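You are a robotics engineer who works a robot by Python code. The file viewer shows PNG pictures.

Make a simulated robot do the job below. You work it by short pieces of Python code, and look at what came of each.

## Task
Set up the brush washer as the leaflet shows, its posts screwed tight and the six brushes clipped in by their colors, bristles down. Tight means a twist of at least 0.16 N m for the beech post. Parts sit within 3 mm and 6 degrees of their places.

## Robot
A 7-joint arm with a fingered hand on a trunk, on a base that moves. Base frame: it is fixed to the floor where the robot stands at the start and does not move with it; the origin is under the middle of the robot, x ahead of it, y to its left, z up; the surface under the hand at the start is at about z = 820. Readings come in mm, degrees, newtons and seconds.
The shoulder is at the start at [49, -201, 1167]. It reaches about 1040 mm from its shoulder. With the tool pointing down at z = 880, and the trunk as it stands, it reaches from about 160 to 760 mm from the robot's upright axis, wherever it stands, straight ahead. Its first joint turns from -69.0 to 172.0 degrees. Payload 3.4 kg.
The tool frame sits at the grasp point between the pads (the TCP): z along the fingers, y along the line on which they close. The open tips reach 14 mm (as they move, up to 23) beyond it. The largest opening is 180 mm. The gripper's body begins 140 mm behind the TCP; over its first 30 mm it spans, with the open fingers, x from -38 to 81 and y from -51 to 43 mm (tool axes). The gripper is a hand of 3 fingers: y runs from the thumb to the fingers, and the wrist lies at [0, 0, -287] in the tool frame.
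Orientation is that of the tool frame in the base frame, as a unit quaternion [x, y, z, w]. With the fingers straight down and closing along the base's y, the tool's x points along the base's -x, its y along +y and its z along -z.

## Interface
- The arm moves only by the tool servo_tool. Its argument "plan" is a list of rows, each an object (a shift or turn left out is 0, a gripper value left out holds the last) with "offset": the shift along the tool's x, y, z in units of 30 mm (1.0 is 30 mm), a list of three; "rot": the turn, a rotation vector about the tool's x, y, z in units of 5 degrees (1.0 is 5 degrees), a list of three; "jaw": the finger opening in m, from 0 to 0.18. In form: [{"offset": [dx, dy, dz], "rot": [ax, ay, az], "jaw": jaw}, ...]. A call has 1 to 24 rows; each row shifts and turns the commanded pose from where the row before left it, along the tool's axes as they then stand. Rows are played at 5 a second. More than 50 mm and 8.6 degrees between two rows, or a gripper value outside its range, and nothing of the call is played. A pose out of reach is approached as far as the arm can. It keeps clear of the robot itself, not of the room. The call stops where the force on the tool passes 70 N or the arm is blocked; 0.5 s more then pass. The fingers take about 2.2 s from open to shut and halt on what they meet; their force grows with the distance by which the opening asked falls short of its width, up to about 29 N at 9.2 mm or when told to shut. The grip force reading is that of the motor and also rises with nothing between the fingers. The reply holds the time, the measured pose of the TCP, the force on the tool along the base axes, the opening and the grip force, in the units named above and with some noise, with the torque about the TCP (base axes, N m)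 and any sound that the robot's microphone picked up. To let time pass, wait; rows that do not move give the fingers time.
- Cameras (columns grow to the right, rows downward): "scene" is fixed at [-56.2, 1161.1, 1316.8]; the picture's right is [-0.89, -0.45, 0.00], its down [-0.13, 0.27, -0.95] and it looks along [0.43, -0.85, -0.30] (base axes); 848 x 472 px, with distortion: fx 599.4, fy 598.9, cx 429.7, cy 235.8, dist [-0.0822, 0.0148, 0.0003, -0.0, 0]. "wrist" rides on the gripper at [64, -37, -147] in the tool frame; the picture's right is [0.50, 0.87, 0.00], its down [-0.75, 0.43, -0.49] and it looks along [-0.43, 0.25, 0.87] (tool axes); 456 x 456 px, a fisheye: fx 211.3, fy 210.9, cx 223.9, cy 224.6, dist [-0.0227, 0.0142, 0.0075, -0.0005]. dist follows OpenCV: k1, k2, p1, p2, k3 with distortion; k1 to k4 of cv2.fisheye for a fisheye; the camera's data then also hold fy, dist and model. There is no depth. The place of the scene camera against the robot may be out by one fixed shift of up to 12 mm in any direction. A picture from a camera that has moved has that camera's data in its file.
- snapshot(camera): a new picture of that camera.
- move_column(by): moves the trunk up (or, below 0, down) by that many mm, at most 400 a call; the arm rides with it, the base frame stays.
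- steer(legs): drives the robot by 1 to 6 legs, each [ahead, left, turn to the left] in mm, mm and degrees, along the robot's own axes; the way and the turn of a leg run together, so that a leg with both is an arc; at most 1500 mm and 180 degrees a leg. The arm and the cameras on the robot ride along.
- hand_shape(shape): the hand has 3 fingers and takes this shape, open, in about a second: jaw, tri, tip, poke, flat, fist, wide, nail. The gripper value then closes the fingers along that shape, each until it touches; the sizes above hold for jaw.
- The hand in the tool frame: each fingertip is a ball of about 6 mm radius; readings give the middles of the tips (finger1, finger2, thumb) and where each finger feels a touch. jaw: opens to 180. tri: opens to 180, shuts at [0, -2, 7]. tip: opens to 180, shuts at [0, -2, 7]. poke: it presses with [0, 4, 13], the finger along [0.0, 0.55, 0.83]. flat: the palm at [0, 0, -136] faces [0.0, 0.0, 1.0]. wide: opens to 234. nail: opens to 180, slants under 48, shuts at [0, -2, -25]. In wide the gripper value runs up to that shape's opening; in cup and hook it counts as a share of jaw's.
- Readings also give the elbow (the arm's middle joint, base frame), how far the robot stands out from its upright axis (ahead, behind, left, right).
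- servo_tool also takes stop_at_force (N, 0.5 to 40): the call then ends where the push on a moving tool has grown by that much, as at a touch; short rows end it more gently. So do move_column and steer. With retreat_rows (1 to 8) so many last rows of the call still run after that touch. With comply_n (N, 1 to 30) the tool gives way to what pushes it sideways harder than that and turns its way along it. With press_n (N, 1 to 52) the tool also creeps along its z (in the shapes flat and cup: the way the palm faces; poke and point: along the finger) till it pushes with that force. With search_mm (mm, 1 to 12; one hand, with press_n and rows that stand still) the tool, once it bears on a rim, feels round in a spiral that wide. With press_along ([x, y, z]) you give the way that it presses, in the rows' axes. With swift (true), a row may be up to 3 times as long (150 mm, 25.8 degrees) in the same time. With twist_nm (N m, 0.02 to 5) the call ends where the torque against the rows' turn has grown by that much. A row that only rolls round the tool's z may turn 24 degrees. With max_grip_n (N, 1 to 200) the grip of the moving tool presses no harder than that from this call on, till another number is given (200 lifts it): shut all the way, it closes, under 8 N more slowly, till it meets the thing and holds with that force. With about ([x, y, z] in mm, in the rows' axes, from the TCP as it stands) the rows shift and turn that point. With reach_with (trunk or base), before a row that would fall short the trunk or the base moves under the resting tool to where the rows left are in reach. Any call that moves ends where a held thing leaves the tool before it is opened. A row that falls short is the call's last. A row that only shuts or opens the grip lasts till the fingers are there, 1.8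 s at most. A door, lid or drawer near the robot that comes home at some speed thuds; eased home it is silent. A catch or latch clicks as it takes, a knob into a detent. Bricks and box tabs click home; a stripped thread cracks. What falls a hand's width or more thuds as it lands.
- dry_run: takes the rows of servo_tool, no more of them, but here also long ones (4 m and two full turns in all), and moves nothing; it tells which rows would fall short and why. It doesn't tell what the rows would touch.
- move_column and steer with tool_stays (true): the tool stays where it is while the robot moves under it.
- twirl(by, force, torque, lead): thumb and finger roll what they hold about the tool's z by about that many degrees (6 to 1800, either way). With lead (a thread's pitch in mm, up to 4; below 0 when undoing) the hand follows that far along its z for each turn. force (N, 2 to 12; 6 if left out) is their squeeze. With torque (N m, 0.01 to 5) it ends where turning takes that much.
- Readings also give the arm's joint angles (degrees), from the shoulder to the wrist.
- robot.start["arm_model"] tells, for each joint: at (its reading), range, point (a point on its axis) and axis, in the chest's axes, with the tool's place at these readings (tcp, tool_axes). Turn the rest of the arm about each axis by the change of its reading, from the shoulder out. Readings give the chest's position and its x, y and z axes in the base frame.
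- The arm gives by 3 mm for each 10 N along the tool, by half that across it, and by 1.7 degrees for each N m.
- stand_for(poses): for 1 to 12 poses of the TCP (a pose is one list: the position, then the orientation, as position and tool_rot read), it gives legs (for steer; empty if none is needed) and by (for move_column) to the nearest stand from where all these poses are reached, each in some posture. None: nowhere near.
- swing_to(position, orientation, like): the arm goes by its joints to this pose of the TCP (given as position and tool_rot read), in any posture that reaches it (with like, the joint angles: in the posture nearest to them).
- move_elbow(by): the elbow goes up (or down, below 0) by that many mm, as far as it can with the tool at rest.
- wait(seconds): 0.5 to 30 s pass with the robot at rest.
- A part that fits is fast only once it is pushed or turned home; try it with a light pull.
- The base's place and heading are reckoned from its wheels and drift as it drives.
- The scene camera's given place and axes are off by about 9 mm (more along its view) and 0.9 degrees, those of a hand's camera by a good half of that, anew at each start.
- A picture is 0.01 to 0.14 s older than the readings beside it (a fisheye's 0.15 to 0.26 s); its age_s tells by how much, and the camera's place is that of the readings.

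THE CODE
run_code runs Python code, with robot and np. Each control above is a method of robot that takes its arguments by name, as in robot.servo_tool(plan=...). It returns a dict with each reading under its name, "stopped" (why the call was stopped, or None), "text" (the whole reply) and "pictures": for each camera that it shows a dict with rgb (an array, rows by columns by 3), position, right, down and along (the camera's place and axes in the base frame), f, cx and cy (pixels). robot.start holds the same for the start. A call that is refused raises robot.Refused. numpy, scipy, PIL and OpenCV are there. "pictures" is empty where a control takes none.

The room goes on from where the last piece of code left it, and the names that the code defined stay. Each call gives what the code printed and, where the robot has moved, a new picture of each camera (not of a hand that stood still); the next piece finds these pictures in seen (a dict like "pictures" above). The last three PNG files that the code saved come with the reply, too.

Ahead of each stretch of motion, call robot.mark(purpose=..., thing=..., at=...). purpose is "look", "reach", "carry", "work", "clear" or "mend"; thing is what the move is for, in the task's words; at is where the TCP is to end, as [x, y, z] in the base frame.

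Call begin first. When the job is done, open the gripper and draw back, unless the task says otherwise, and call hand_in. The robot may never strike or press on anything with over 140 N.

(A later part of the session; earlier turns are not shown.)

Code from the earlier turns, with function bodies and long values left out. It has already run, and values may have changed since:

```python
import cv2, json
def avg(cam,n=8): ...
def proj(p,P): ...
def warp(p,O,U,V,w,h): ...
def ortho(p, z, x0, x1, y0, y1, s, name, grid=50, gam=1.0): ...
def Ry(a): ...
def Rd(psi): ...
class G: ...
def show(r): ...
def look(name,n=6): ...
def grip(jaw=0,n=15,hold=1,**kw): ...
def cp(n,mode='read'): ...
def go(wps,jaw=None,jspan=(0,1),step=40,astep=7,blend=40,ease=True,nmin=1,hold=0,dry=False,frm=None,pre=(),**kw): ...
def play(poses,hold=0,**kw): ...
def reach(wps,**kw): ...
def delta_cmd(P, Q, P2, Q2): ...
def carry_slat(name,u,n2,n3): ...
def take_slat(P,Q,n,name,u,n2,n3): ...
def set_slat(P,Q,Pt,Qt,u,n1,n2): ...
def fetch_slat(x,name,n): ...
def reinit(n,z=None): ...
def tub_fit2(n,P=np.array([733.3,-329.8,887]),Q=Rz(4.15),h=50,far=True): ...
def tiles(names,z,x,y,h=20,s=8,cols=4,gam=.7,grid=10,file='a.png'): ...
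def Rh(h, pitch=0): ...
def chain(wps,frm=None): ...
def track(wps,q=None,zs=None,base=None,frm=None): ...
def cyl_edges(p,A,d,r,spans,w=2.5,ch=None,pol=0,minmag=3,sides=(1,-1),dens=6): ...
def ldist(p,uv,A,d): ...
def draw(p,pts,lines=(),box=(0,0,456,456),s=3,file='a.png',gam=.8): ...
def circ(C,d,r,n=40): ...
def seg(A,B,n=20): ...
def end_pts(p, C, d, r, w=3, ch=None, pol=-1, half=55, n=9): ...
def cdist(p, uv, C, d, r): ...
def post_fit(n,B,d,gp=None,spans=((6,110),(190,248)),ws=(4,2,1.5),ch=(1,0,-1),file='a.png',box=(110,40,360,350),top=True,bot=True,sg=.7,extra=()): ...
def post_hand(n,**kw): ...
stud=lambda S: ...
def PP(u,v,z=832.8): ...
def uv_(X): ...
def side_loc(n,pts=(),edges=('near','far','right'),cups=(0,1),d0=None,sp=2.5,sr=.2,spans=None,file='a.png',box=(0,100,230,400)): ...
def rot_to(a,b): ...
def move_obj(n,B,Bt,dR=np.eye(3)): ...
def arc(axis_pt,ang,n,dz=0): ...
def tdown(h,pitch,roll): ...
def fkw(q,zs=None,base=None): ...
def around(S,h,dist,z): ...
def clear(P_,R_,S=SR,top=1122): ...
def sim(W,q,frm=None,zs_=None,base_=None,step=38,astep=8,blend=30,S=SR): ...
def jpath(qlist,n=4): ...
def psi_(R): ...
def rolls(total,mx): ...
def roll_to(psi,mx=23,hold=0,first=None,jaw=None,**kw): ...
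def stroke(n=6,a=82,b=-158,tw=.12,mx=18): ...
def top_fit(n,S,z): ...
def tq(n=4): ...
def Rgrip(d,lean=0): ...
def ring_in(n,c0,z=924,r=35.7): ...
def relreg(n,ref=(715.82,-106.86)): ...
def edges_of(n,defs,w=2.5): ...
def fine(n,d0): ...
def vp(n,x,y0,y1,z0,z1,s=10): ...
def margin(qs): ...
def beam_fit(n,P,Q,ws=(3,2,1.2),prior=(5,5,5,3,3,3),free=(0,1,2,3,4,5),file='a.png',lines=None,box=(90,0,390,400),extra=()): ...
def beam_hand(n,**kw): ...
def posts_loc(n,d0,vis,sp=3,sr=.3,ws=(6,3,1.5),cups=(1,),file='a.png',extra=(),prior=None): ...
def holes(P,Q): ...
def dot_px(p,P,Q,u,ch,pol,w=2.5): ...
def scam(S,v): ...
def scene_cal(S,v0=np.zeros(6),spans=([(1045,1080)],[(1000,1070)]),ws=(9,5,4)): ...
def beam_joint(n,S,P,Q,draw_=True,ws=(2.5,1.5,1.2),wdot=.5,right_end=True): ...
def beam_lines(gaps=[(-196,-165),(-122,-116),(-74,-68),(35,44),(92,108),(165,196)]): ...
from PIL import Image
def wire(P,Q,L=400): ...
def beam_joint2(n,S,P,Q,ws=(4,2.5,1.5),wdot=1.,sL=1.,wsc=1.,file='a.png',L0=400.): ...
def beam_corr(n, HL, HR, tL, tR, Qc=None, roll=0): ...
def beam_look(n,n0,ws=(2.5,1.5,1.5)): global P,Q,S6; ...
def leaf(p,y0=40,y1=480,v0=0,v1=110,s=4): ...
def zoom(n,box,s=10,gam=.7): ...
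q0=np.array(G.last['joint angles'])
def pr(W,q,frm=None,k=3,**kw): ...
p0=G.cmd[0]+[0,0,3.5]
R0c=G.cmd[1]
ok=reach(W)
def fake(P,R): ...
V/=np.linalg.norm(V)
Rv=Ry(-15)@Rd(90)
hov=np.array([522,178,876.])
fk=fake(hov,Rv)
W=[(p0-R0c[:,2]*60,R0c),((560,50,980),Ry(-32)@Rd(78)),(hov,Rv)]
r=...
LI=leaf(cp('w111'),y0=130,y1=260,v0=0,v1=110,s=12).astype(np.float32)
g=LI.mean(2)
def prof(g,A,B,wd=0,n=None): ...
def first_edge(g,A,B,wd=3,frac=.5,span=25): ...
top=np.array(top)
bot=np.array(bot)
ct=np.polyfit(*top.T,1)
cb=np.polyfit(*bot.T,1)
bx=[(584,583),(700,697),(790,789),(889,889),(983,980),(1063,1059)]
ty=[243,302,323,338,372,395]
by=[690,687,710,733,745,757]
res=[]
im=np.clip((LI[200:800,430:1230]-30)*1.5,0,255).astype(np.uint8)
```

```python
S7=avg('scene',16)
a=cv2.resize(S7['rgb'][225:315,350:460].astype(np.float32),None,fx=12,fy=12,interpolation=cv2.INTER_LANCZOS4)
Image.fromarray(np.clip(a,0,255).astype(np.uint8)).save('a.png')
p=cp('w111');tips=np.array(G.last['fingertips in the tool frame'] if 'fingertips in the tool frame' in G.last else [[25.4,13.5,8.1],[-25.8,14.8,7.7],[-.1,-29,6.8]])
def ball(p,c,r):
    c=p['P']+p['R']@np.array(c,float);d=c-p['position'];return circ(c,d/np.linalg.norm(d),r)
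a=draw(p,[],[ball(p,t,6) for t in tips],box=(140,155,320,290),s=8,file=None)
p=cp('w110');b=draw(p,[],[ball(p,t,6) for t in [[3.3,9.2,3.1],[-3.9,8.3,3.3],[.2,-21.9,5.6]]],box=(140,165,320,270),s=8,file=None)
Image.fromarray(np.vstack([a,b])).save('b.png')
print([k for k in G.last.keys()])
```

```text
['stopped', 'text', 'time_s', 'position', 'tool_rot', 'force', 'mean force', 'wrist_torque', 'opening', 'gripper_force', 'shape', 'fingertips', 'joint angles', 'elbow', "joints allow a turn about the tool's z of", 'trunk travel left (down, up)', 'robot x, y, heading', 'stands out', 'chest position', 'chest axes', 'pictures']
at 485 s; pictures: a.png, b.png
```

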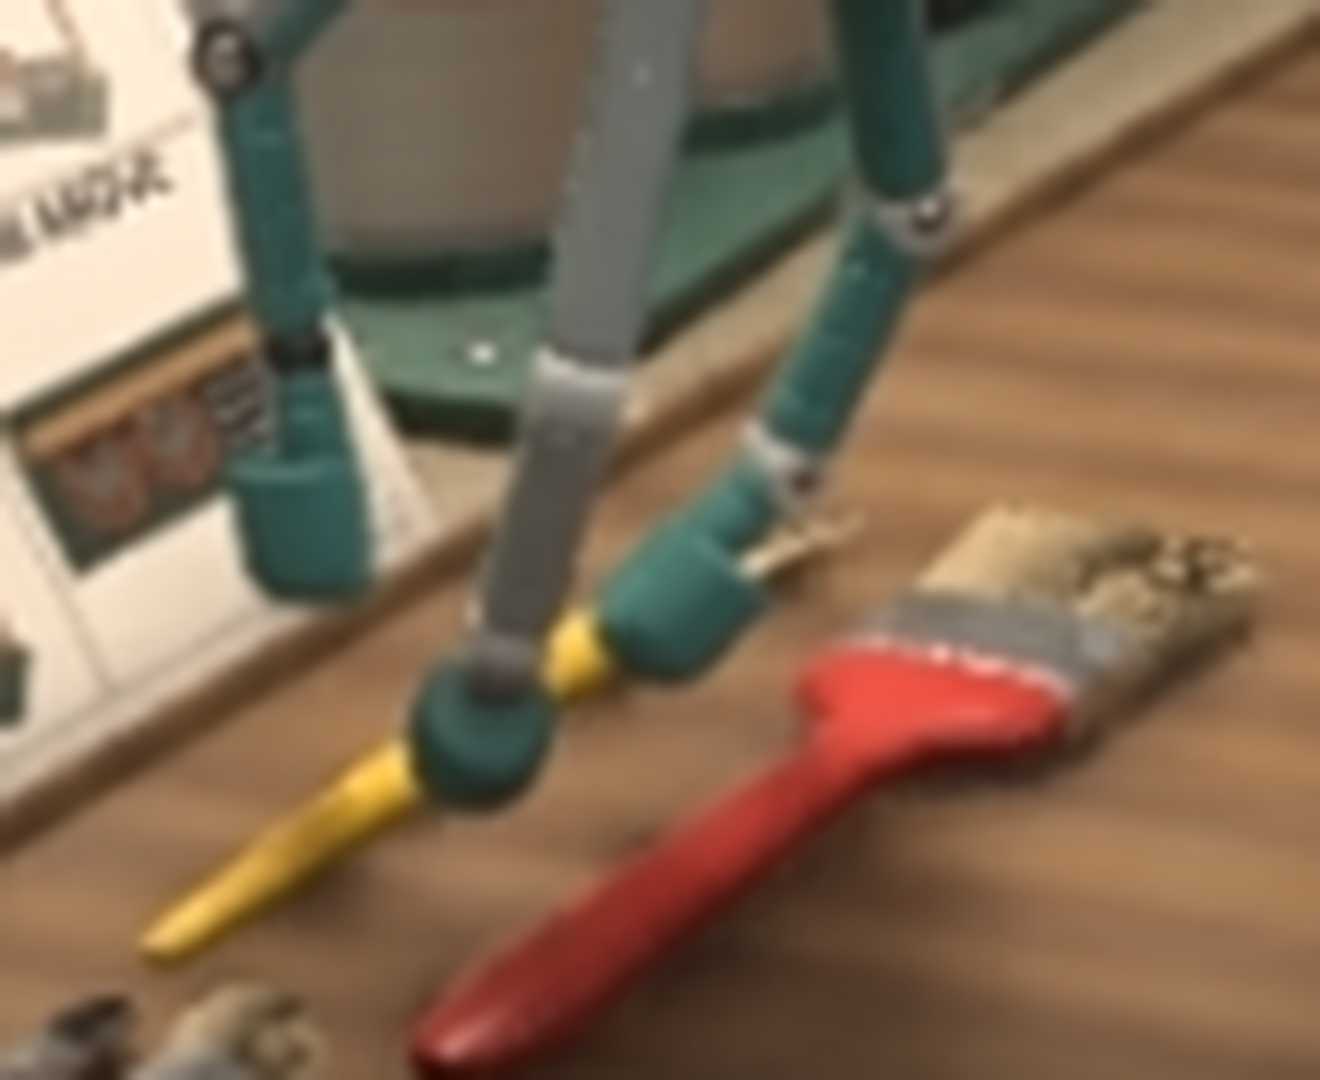

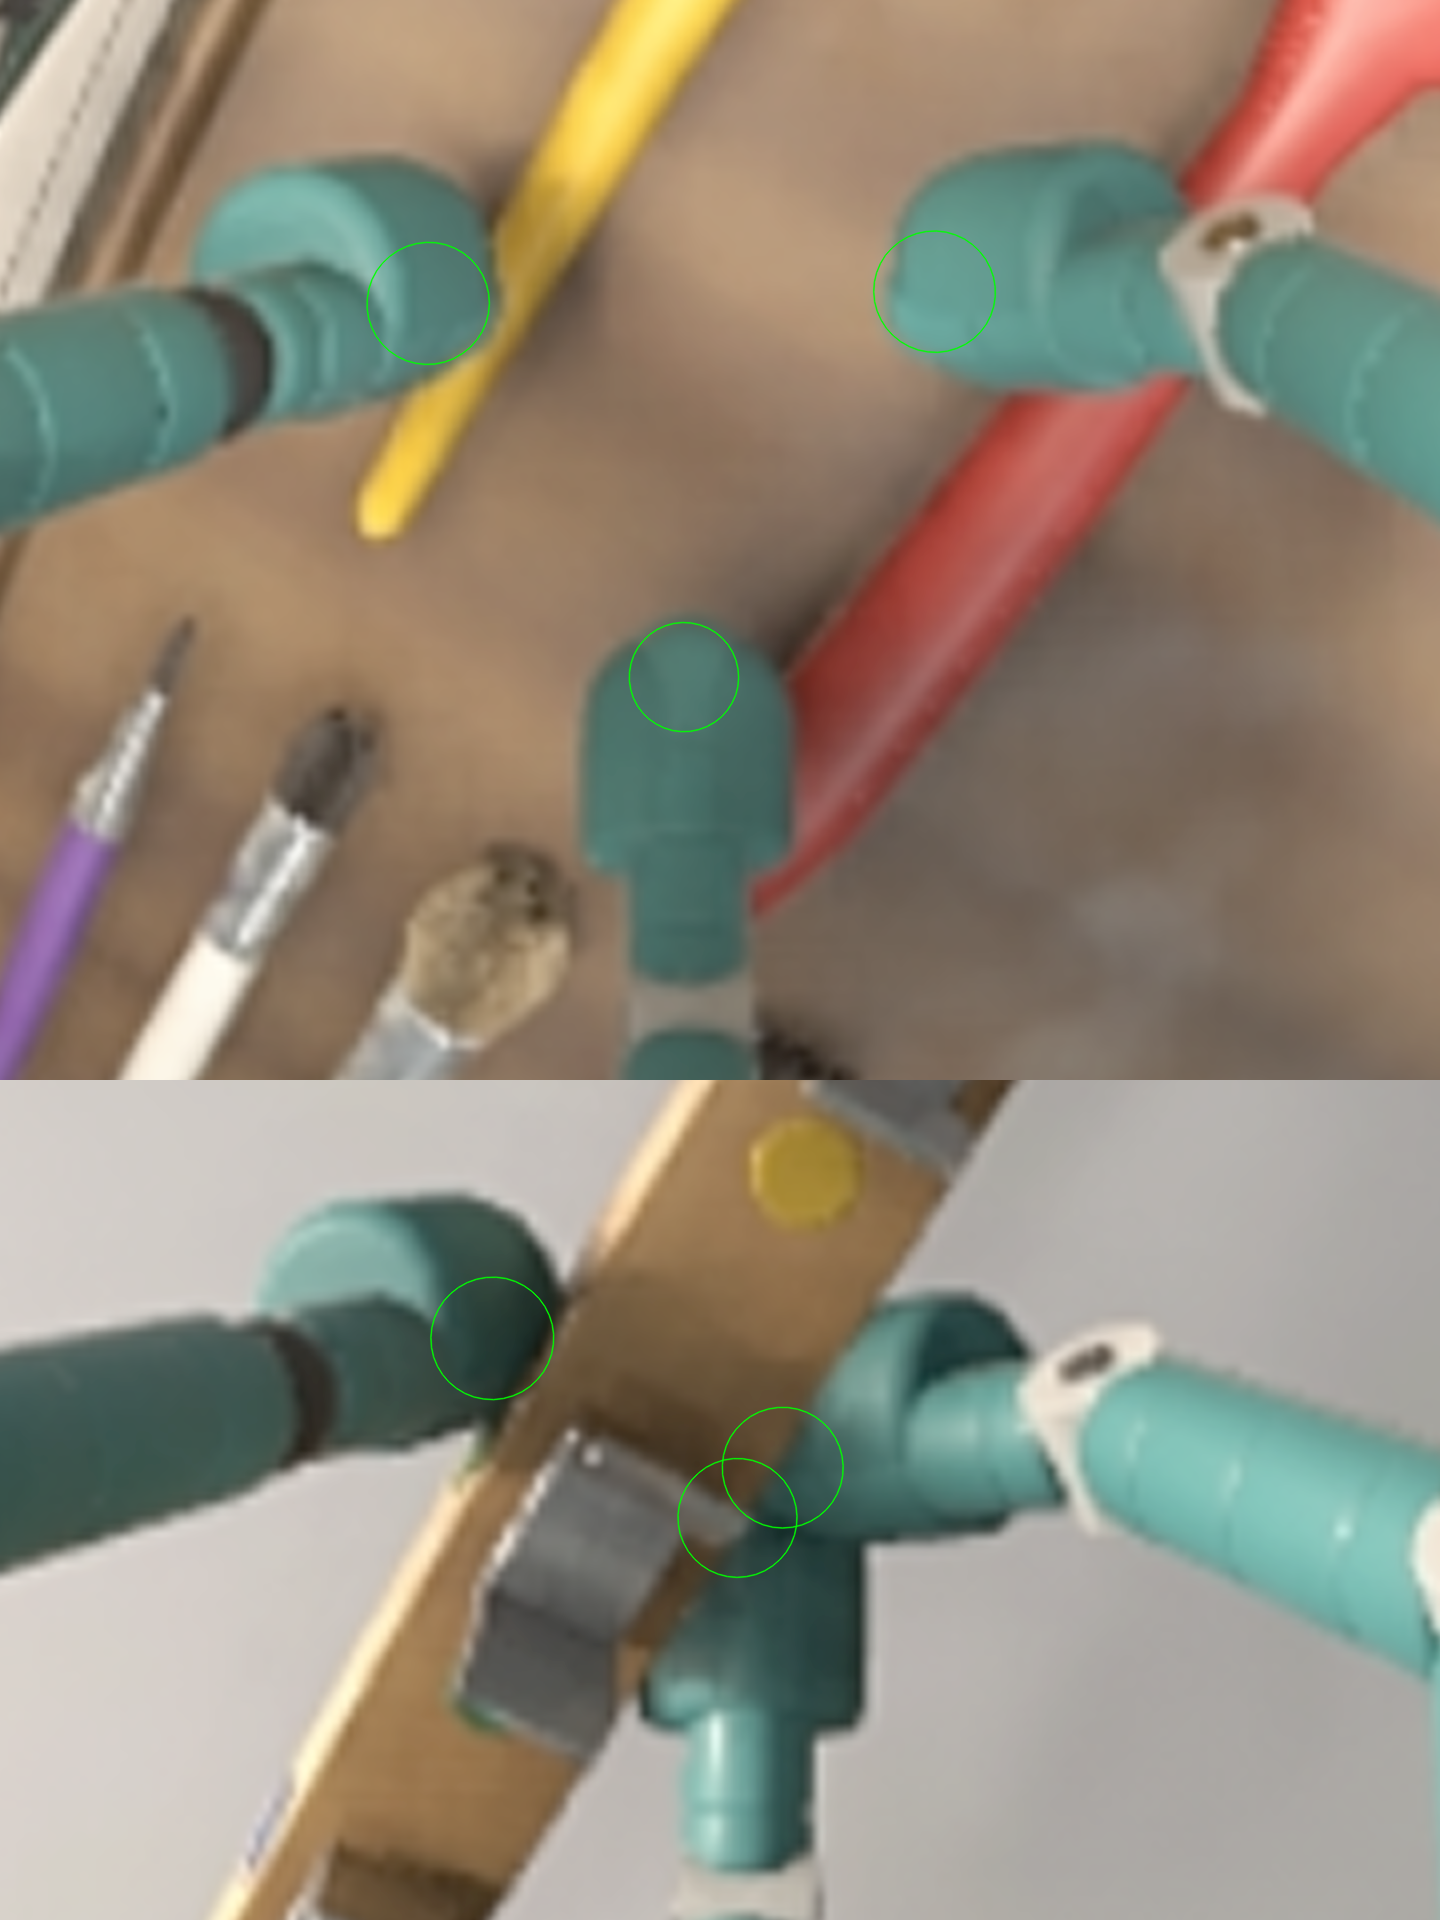

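```python
Rg=Rd(90);g=np.array([482.5,157,839.])
W=[(g+[0,0,26],Rg),(g+[0,0,6],Rg)]
assert reach(W)
r=go(W,jaw=40,step=20,astep=6,blend=12,hold=2)
look('w112',8)
ortho(cp('w112'),833,440,540,-20,280,6,'a.png',grid=10,gam=.85);print(cp('w112')['P'])
```

```text
t 486.9 p [484.8 157.4 844.9] z [ 0.001 -0.001 -1.   ] y [-1.     0.006 -0.001] F [-1.0, 0.1, -0.8] T [-0.03, 0.02, 0.01] open 39.6 gf 0.1 stop None
   q [62.5, 30.4, -89.9, 113.8, 62.0, -87.4, -95.7] tips [[21.7, 13.0, 7.0], [-23.2, 13.2, 8.1], [-0.6, -27.0, 7.0]] {'mean force': [0.14, 0.32, -0.4]}
   err [ 2.3  0.4 -0.1] [-0.08 -0.08 -0.32]
w112 [483.6 156.2 845.3]
[484.63504455 156.82924594 844.98131558]
at 487 s; pictures: scene, wrist, a.png
```

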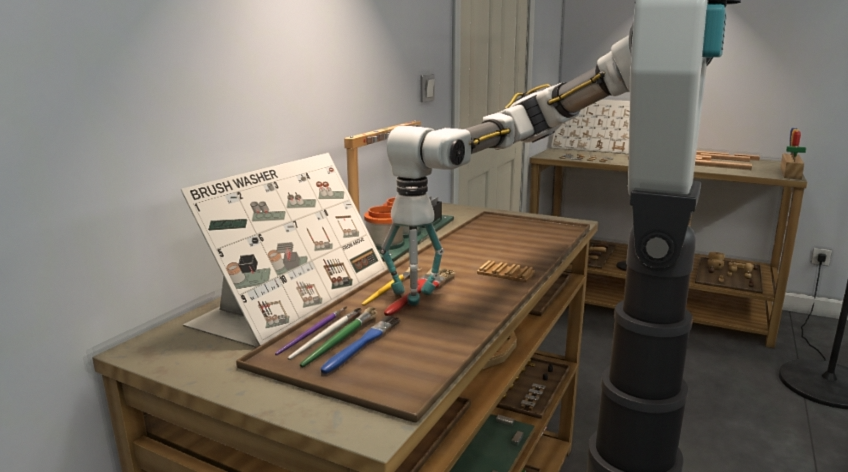

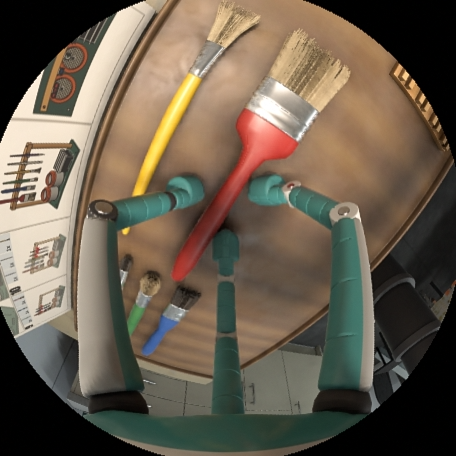

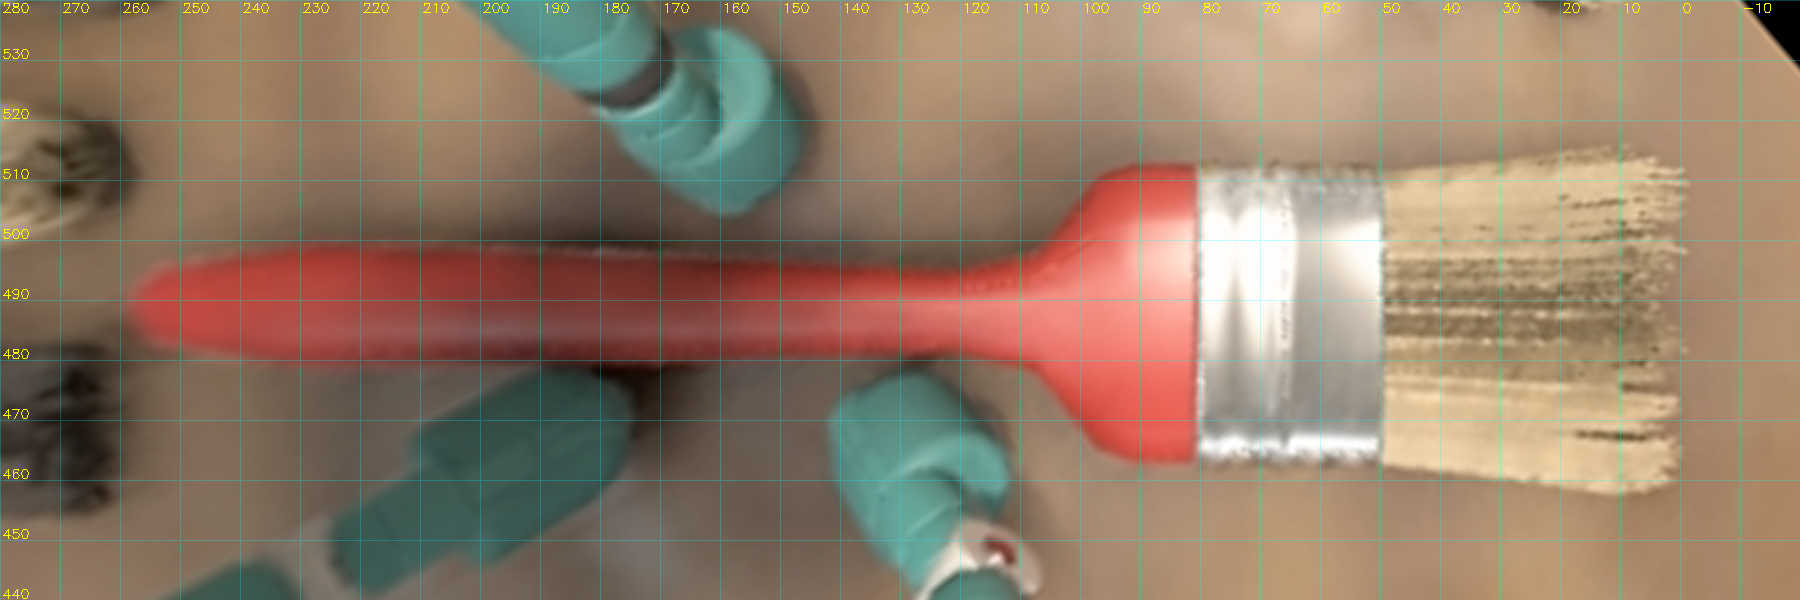

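```python
t=G.cmd[0]+[-.8,2,-9]
r=go([(t,Rg)],step=1.5,ease=False,stop_at_force=2.5)
print(r['stopped'],G.cmd[0],r['position'])
```

```text
t 488.8 p [483.2 160.  840. ] z [ 0.001 -0.001 -1.   ] y [-1.     0.006 -0.001] F [0.3, -0.1, 0.4] T [-0.03, 0.03, -0.02] open 40.6 gf 0.0 stop stopped in row 7: the force on the tool changed by as much as was asked; the commanded pose now lies on the row's line, as far along as the tool got
   q [62.1, 30.0, -90.2, 113.2, 61.5, -87.0, -95.8] tips [[23.1, 14.1, 6.9], [-22.9, 13.4, 7.2], [-0.6, -27.0, 7.0]] {}
   err [1.2 1.8 0.3] [-0.08 -0.08 -0.32]
stopped in row 7: the force on the tool changed by as much as was asked; the commanded pose now lies on the row's line, as far along as the tool got [482.02881831 158.17795423 839.69920598] [483.2, 160.0, 840.0]
at 489 s; pictures: scene, wrist
```

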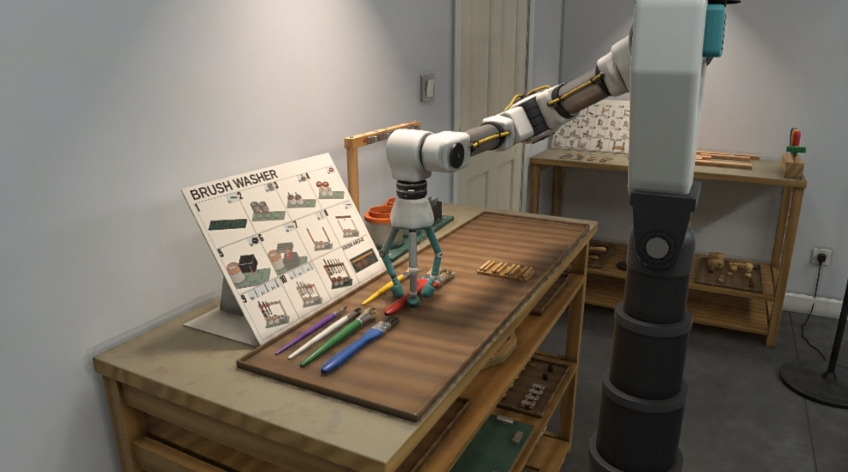

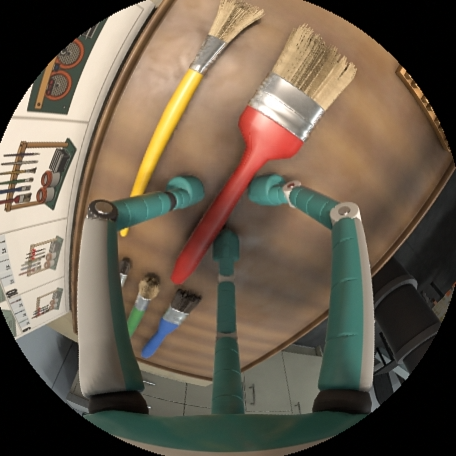

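```python
look('w113',8)
r=grip(0,10,hold=2)
look('w114',8)
ims=[ortho(cp(n),833,440,540,-20,280,6,None,grid=10,gam=.85) for n in('w113','w114')];Image.fromarray(np.vstack(ims).astype(np.uint8)).save('a.png');print(cp('w113')['P'],cp('w114')['P'])
```

```text
w113 [483.4 158.9 840.5]
t 490.7 p [484.9 159.7 841. ] z [ 0.001 -0.001 -1.   ] y [-1.     0.003 -0.001] F [-0.7, 1.7, 2.3] T [0.05, 0.04, 0.03] open 15.7 gf 5.5 stop None
   q [62.1, 30.2, -90.0, 113.4, 61.6, -86.8, -95.9] tips [[13.5, 7.4, 7.4], [-6.8, 5.8, 9.0], [0.3, -20.2, 8.2]] {'mean force': [-0.23, 0.46, 1.22], 'touch': [None, [-7.4, 3.0, 12.8], [0.2, -15.3, 8.2]]}
w114 [483.2 158.5 841.1]
[483.71212566 159.47749426 840.12993195] [484.47010008 159.12010088 840.91917952]
at 491 s; pictures: scene, wrist, a.png
```

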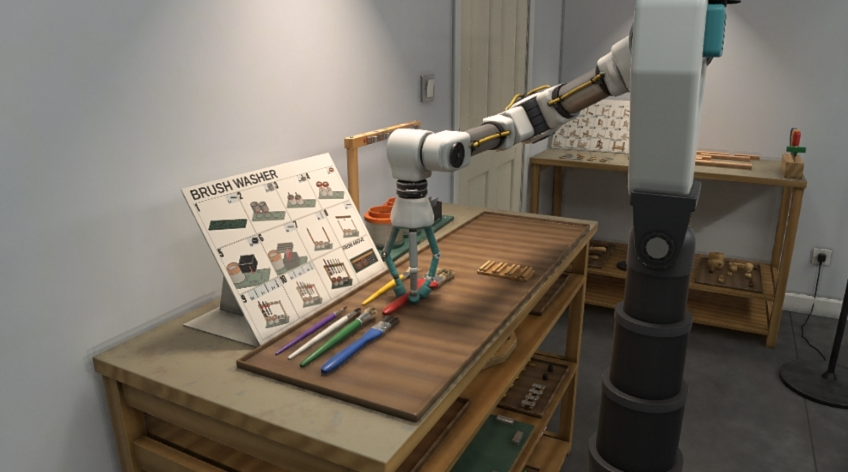

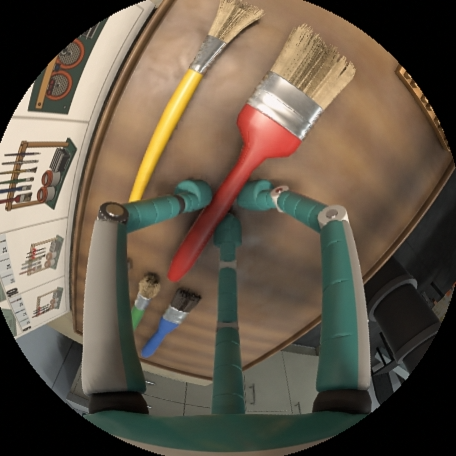

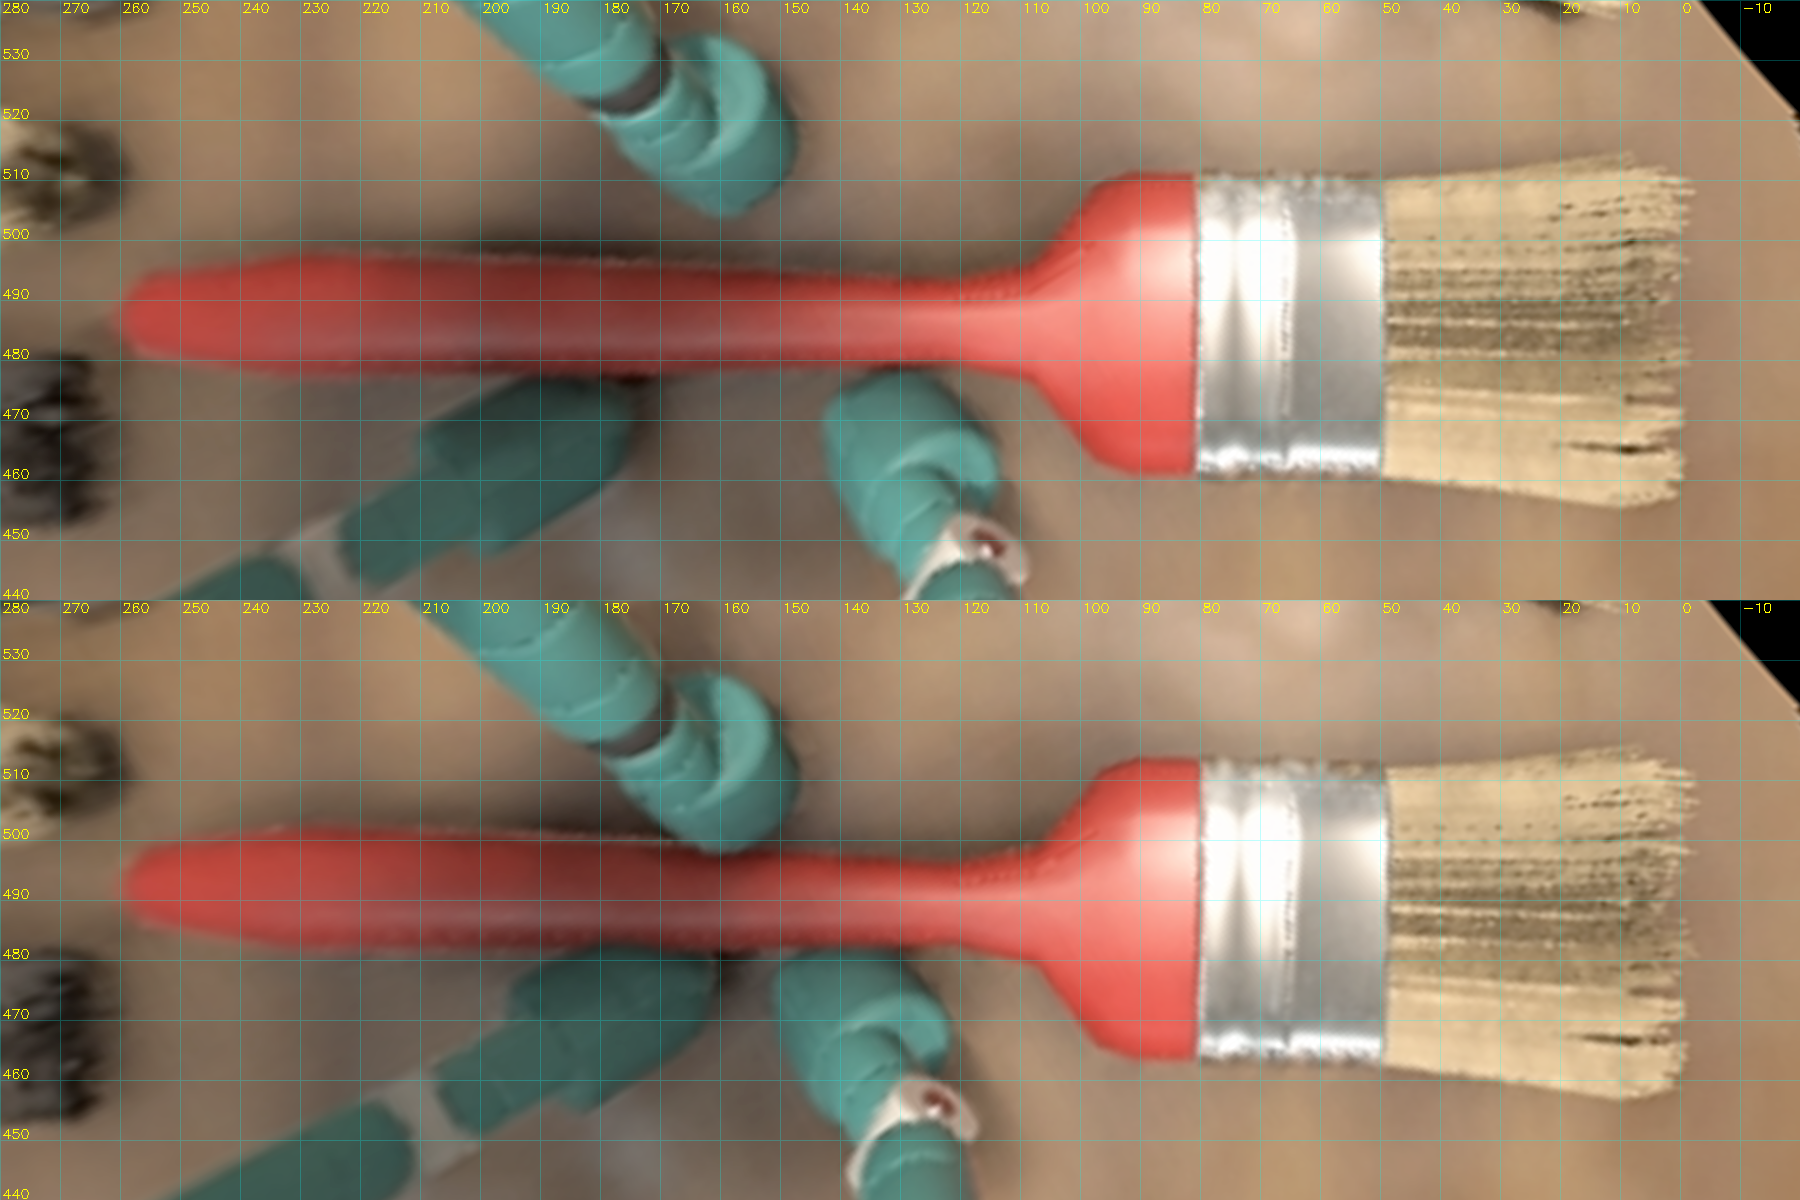

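```python
r=robot.servo_tool(plan=[{'jaw':0.,'offset':[0,0,-.02]},{},{},{}],max_grip_n=15);show(r);G.cmd=(G.cmd[0]+[0,0,.6],G.cmd[1])
print(r['text'])
look('w115',8)
ims=[ortho(cp(n),833,440,540,-20,280,6,None,grid=10,gam=.85) for n in('w114','w115')];Image.fromarray(np.vstack(ims).astype(np.uint8)).save('a.png');print(cp('w115')['P'])
```

```text
t 491.8 p [482.9 159.4 840.1] z [ 0.001 -0.001 -1.   ] y [-1.     0.003 -0.001] F [0.2, -0.6, 0.1] T [0.01, -0.01, -0.01] open 16.0 gf 15.3 stop None
   q [62.1, 30.3, -90.1, 113.4, 61.5, -86.9, -95.8] tips [[6.9, 5.3, 5.0], [-2.1, 5.0, 5.4], [0.0, -18.1, 7.1]] {'mean force': [0.22, 0.22, 0.19], 'touch': [[5.3, 3.3, 4.9], [-0.4, 3.7, 5.2], [0.0, -14.9, 7.2]]}
time_s: 491.8
position: [482.9, 159.4, 840.1]
tool_rot: [-0.706, 0.708, -0.001, 0.0]
force: [0.2, -0.6, 0.1]
mean force: [0.22, 0.22, 0.19]
wrist_torque: [0.01, -0.01, -0.01]
opening: 16.0
gripper_force: 15.3
shape: tri
fingertips: [[6.9, 5.3, 5.0], [-2.1, 5.0, 5.4], [0.0, -18.1, 7.1]]
touch: [[5.3, 3.3, 4.9], [-0.4, 3.7, 5.2], [0.0, -14.9, 7.2]]
joint angles: [62.1, 30.3, -90.1, 113.4, 61.5, -86.9, -95.8]
elbow: [350.1, -178.6, 1162.9]
joints allow a turn about the tool's z of: [290.0, -80.0]
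trunk travel left (down, up): [-436.0, 106.0]
robot x, y, heading: [22.5, 188.3, -0.2]
stands out: [536.0, 277.0, 270.0, 434.0]
chest position: [26.0, 185.2, 1329.8]
chest axes: [[1.0, -0.0025, -0.0094], [0.0026, 1.0, 0.0031], [0.0094, -0.0031, 1.0]]
w115 [483.7 156.8 840.5]
[483.72902023 158.12052919 840.17007015]
at 492 s; pictures: scene, wrist, a.png
```

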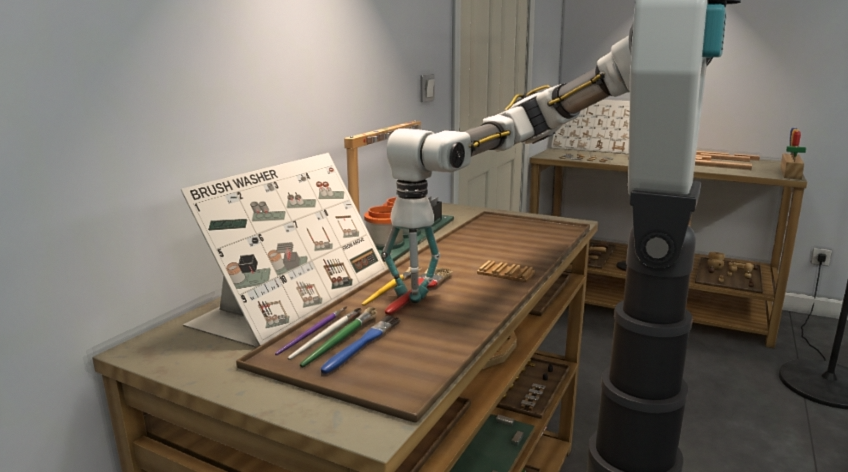

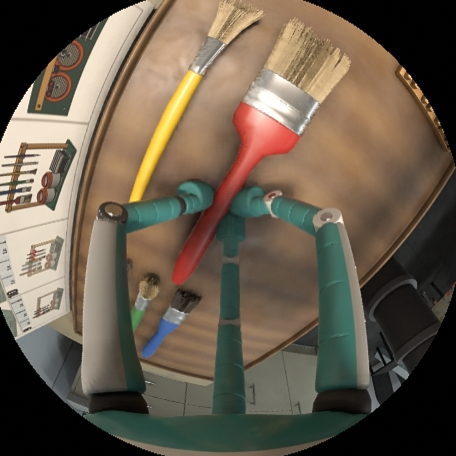

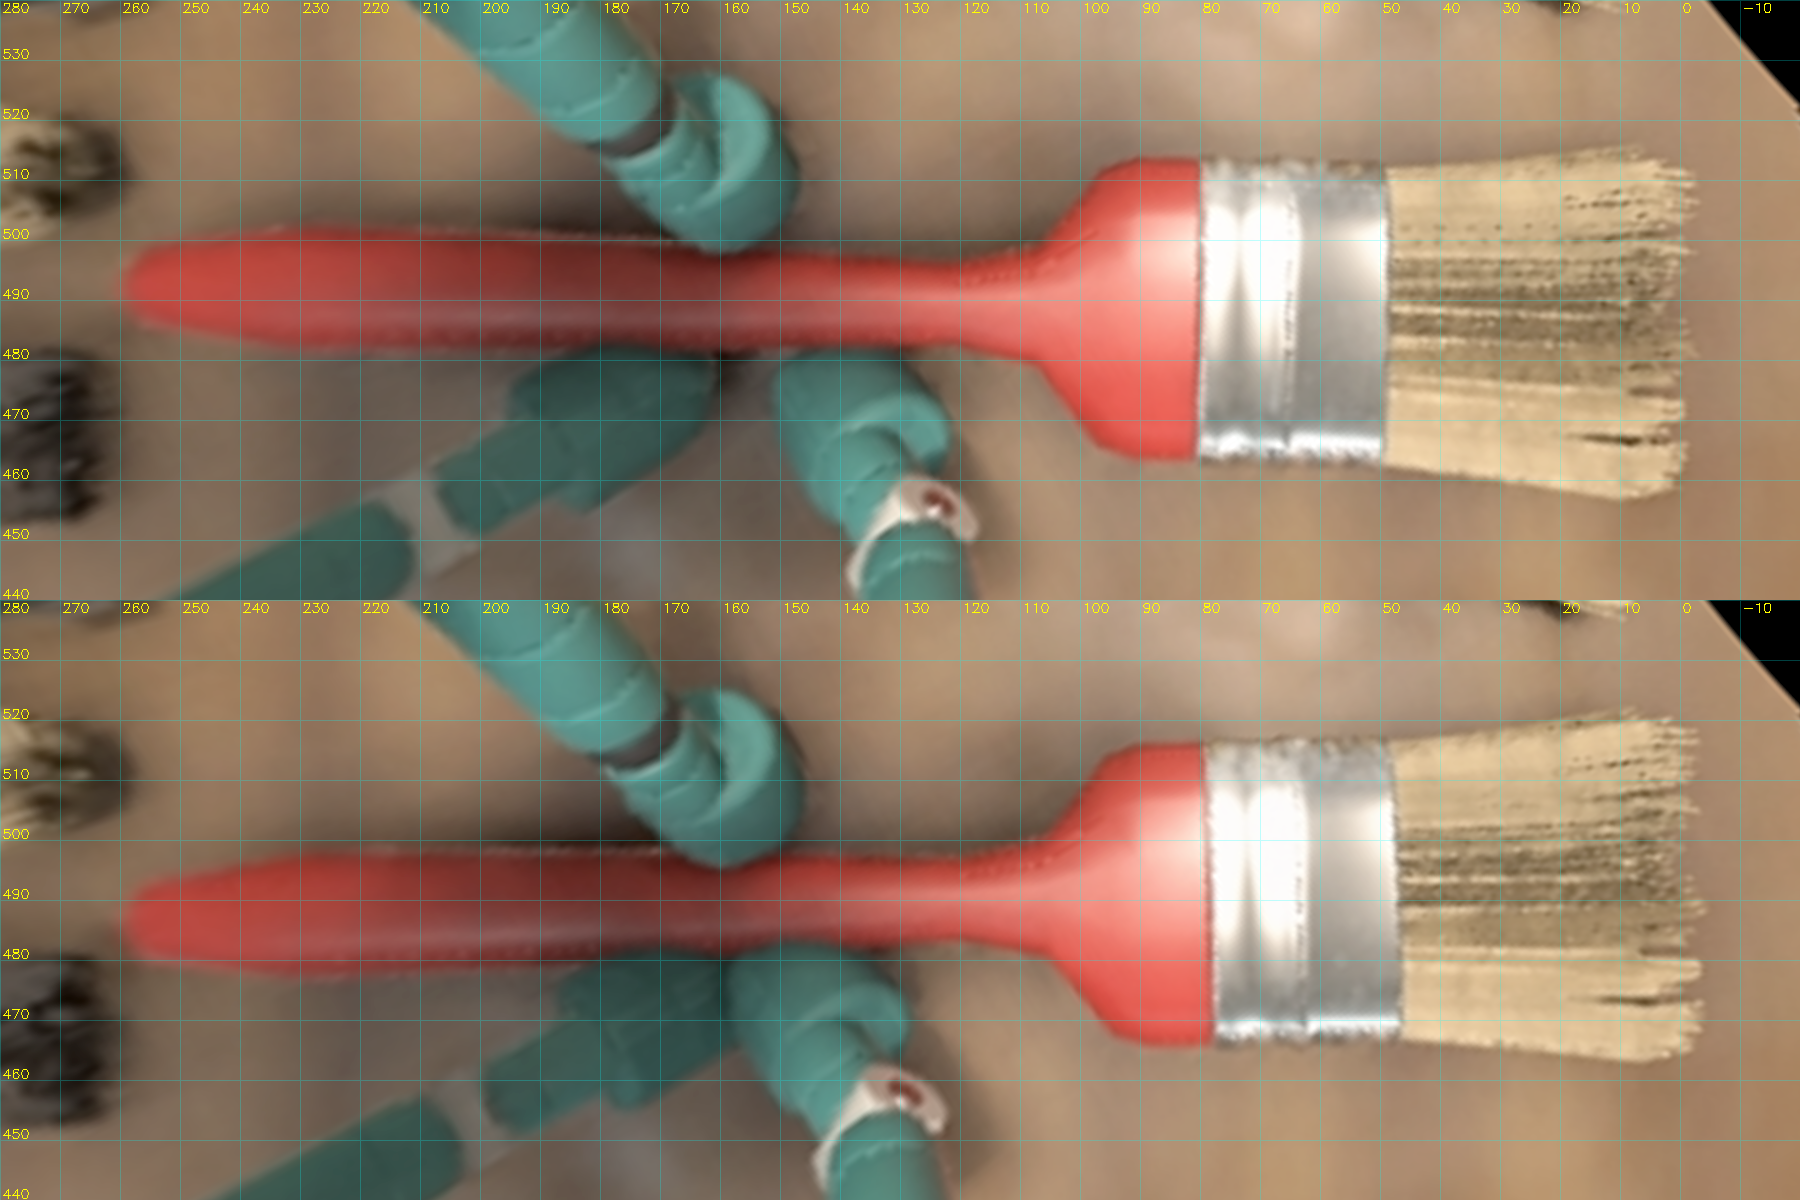

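```python
robot.mark(purpose='carry',thing='red brush',at=[735,-100,1129])
r=go([(G.cmd[0]+[0,0,30],Rg)],step=10,hold=3)
look('w116',8)
def hand_ortho(n,zt=7,x0=-130,x1=180,y0=-50,y1=40,s=5):
    p=cp(n);R=p['R'];im=warp(p,p['P']+R@[x0,y0,zt],R[:,0]/s,R[:,1]/s,int((x1-x0)*s),int((y1-y0)*s)).astype(np.uint8).copy();ov=im.copy()
    for x in range(int(np.ceil(x0/10))*10,x1,10): c=int((x-x0)*s);cv2.line(ov,(c,0),(c,im.shape[0]),(0,255,255),1);[cv2.putText(k,str(x),(c+2,12),0,.4,(255,255,0),1) for k in(im,ov)]
    for y in range(int(np.ceil(y0/10))*10,y1,10): c=int((y-y0)*s);cv2.line(ov,(0,c),(im.shape[1],c),(0,255,255),1);[cv2.putText(k,str(y),(2,c-2),0,.4,(255,255,0),1) for k in(im,ov)]
    return cv2.addWeighted(im,.75,ov,.25,0)
Image.fromarray(np.vstack([hand_ortho(n) for n in('w113','w115','w116')])).save('a.png')
```

```text
t 493.5 p [482.6 158.  870.5] z [ 0.001 -0.001 -1.   ] y [-1.     0.003 -0.001] F [0.3, -0.1, -1.6] T [0.02, -0.04, -0.01] open 16.4 gf 15.0 stop None
   q [64.1, 30.9, -88.3, 116.1, 64.3, -89.4, -94.9] tips [[7.1, 3.9, 4.4], [-2.1, 4.0, 5.8], [-0.1, -18.9, 6.6]] {'mean force': [-0.59, 0.08, -0.56], 'touch': [[5.3, 1.2, 4.7], [-0.3, 2.5, 5.5], [0.7, -16.3, 6.7]]}
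   err [ 0.6 -0.2  0.2] [-0.08 -0.08 -0.16]
w116 [481.5 156.1 870.6]
at 494 s; pictures: scene, wrist, a.png
```

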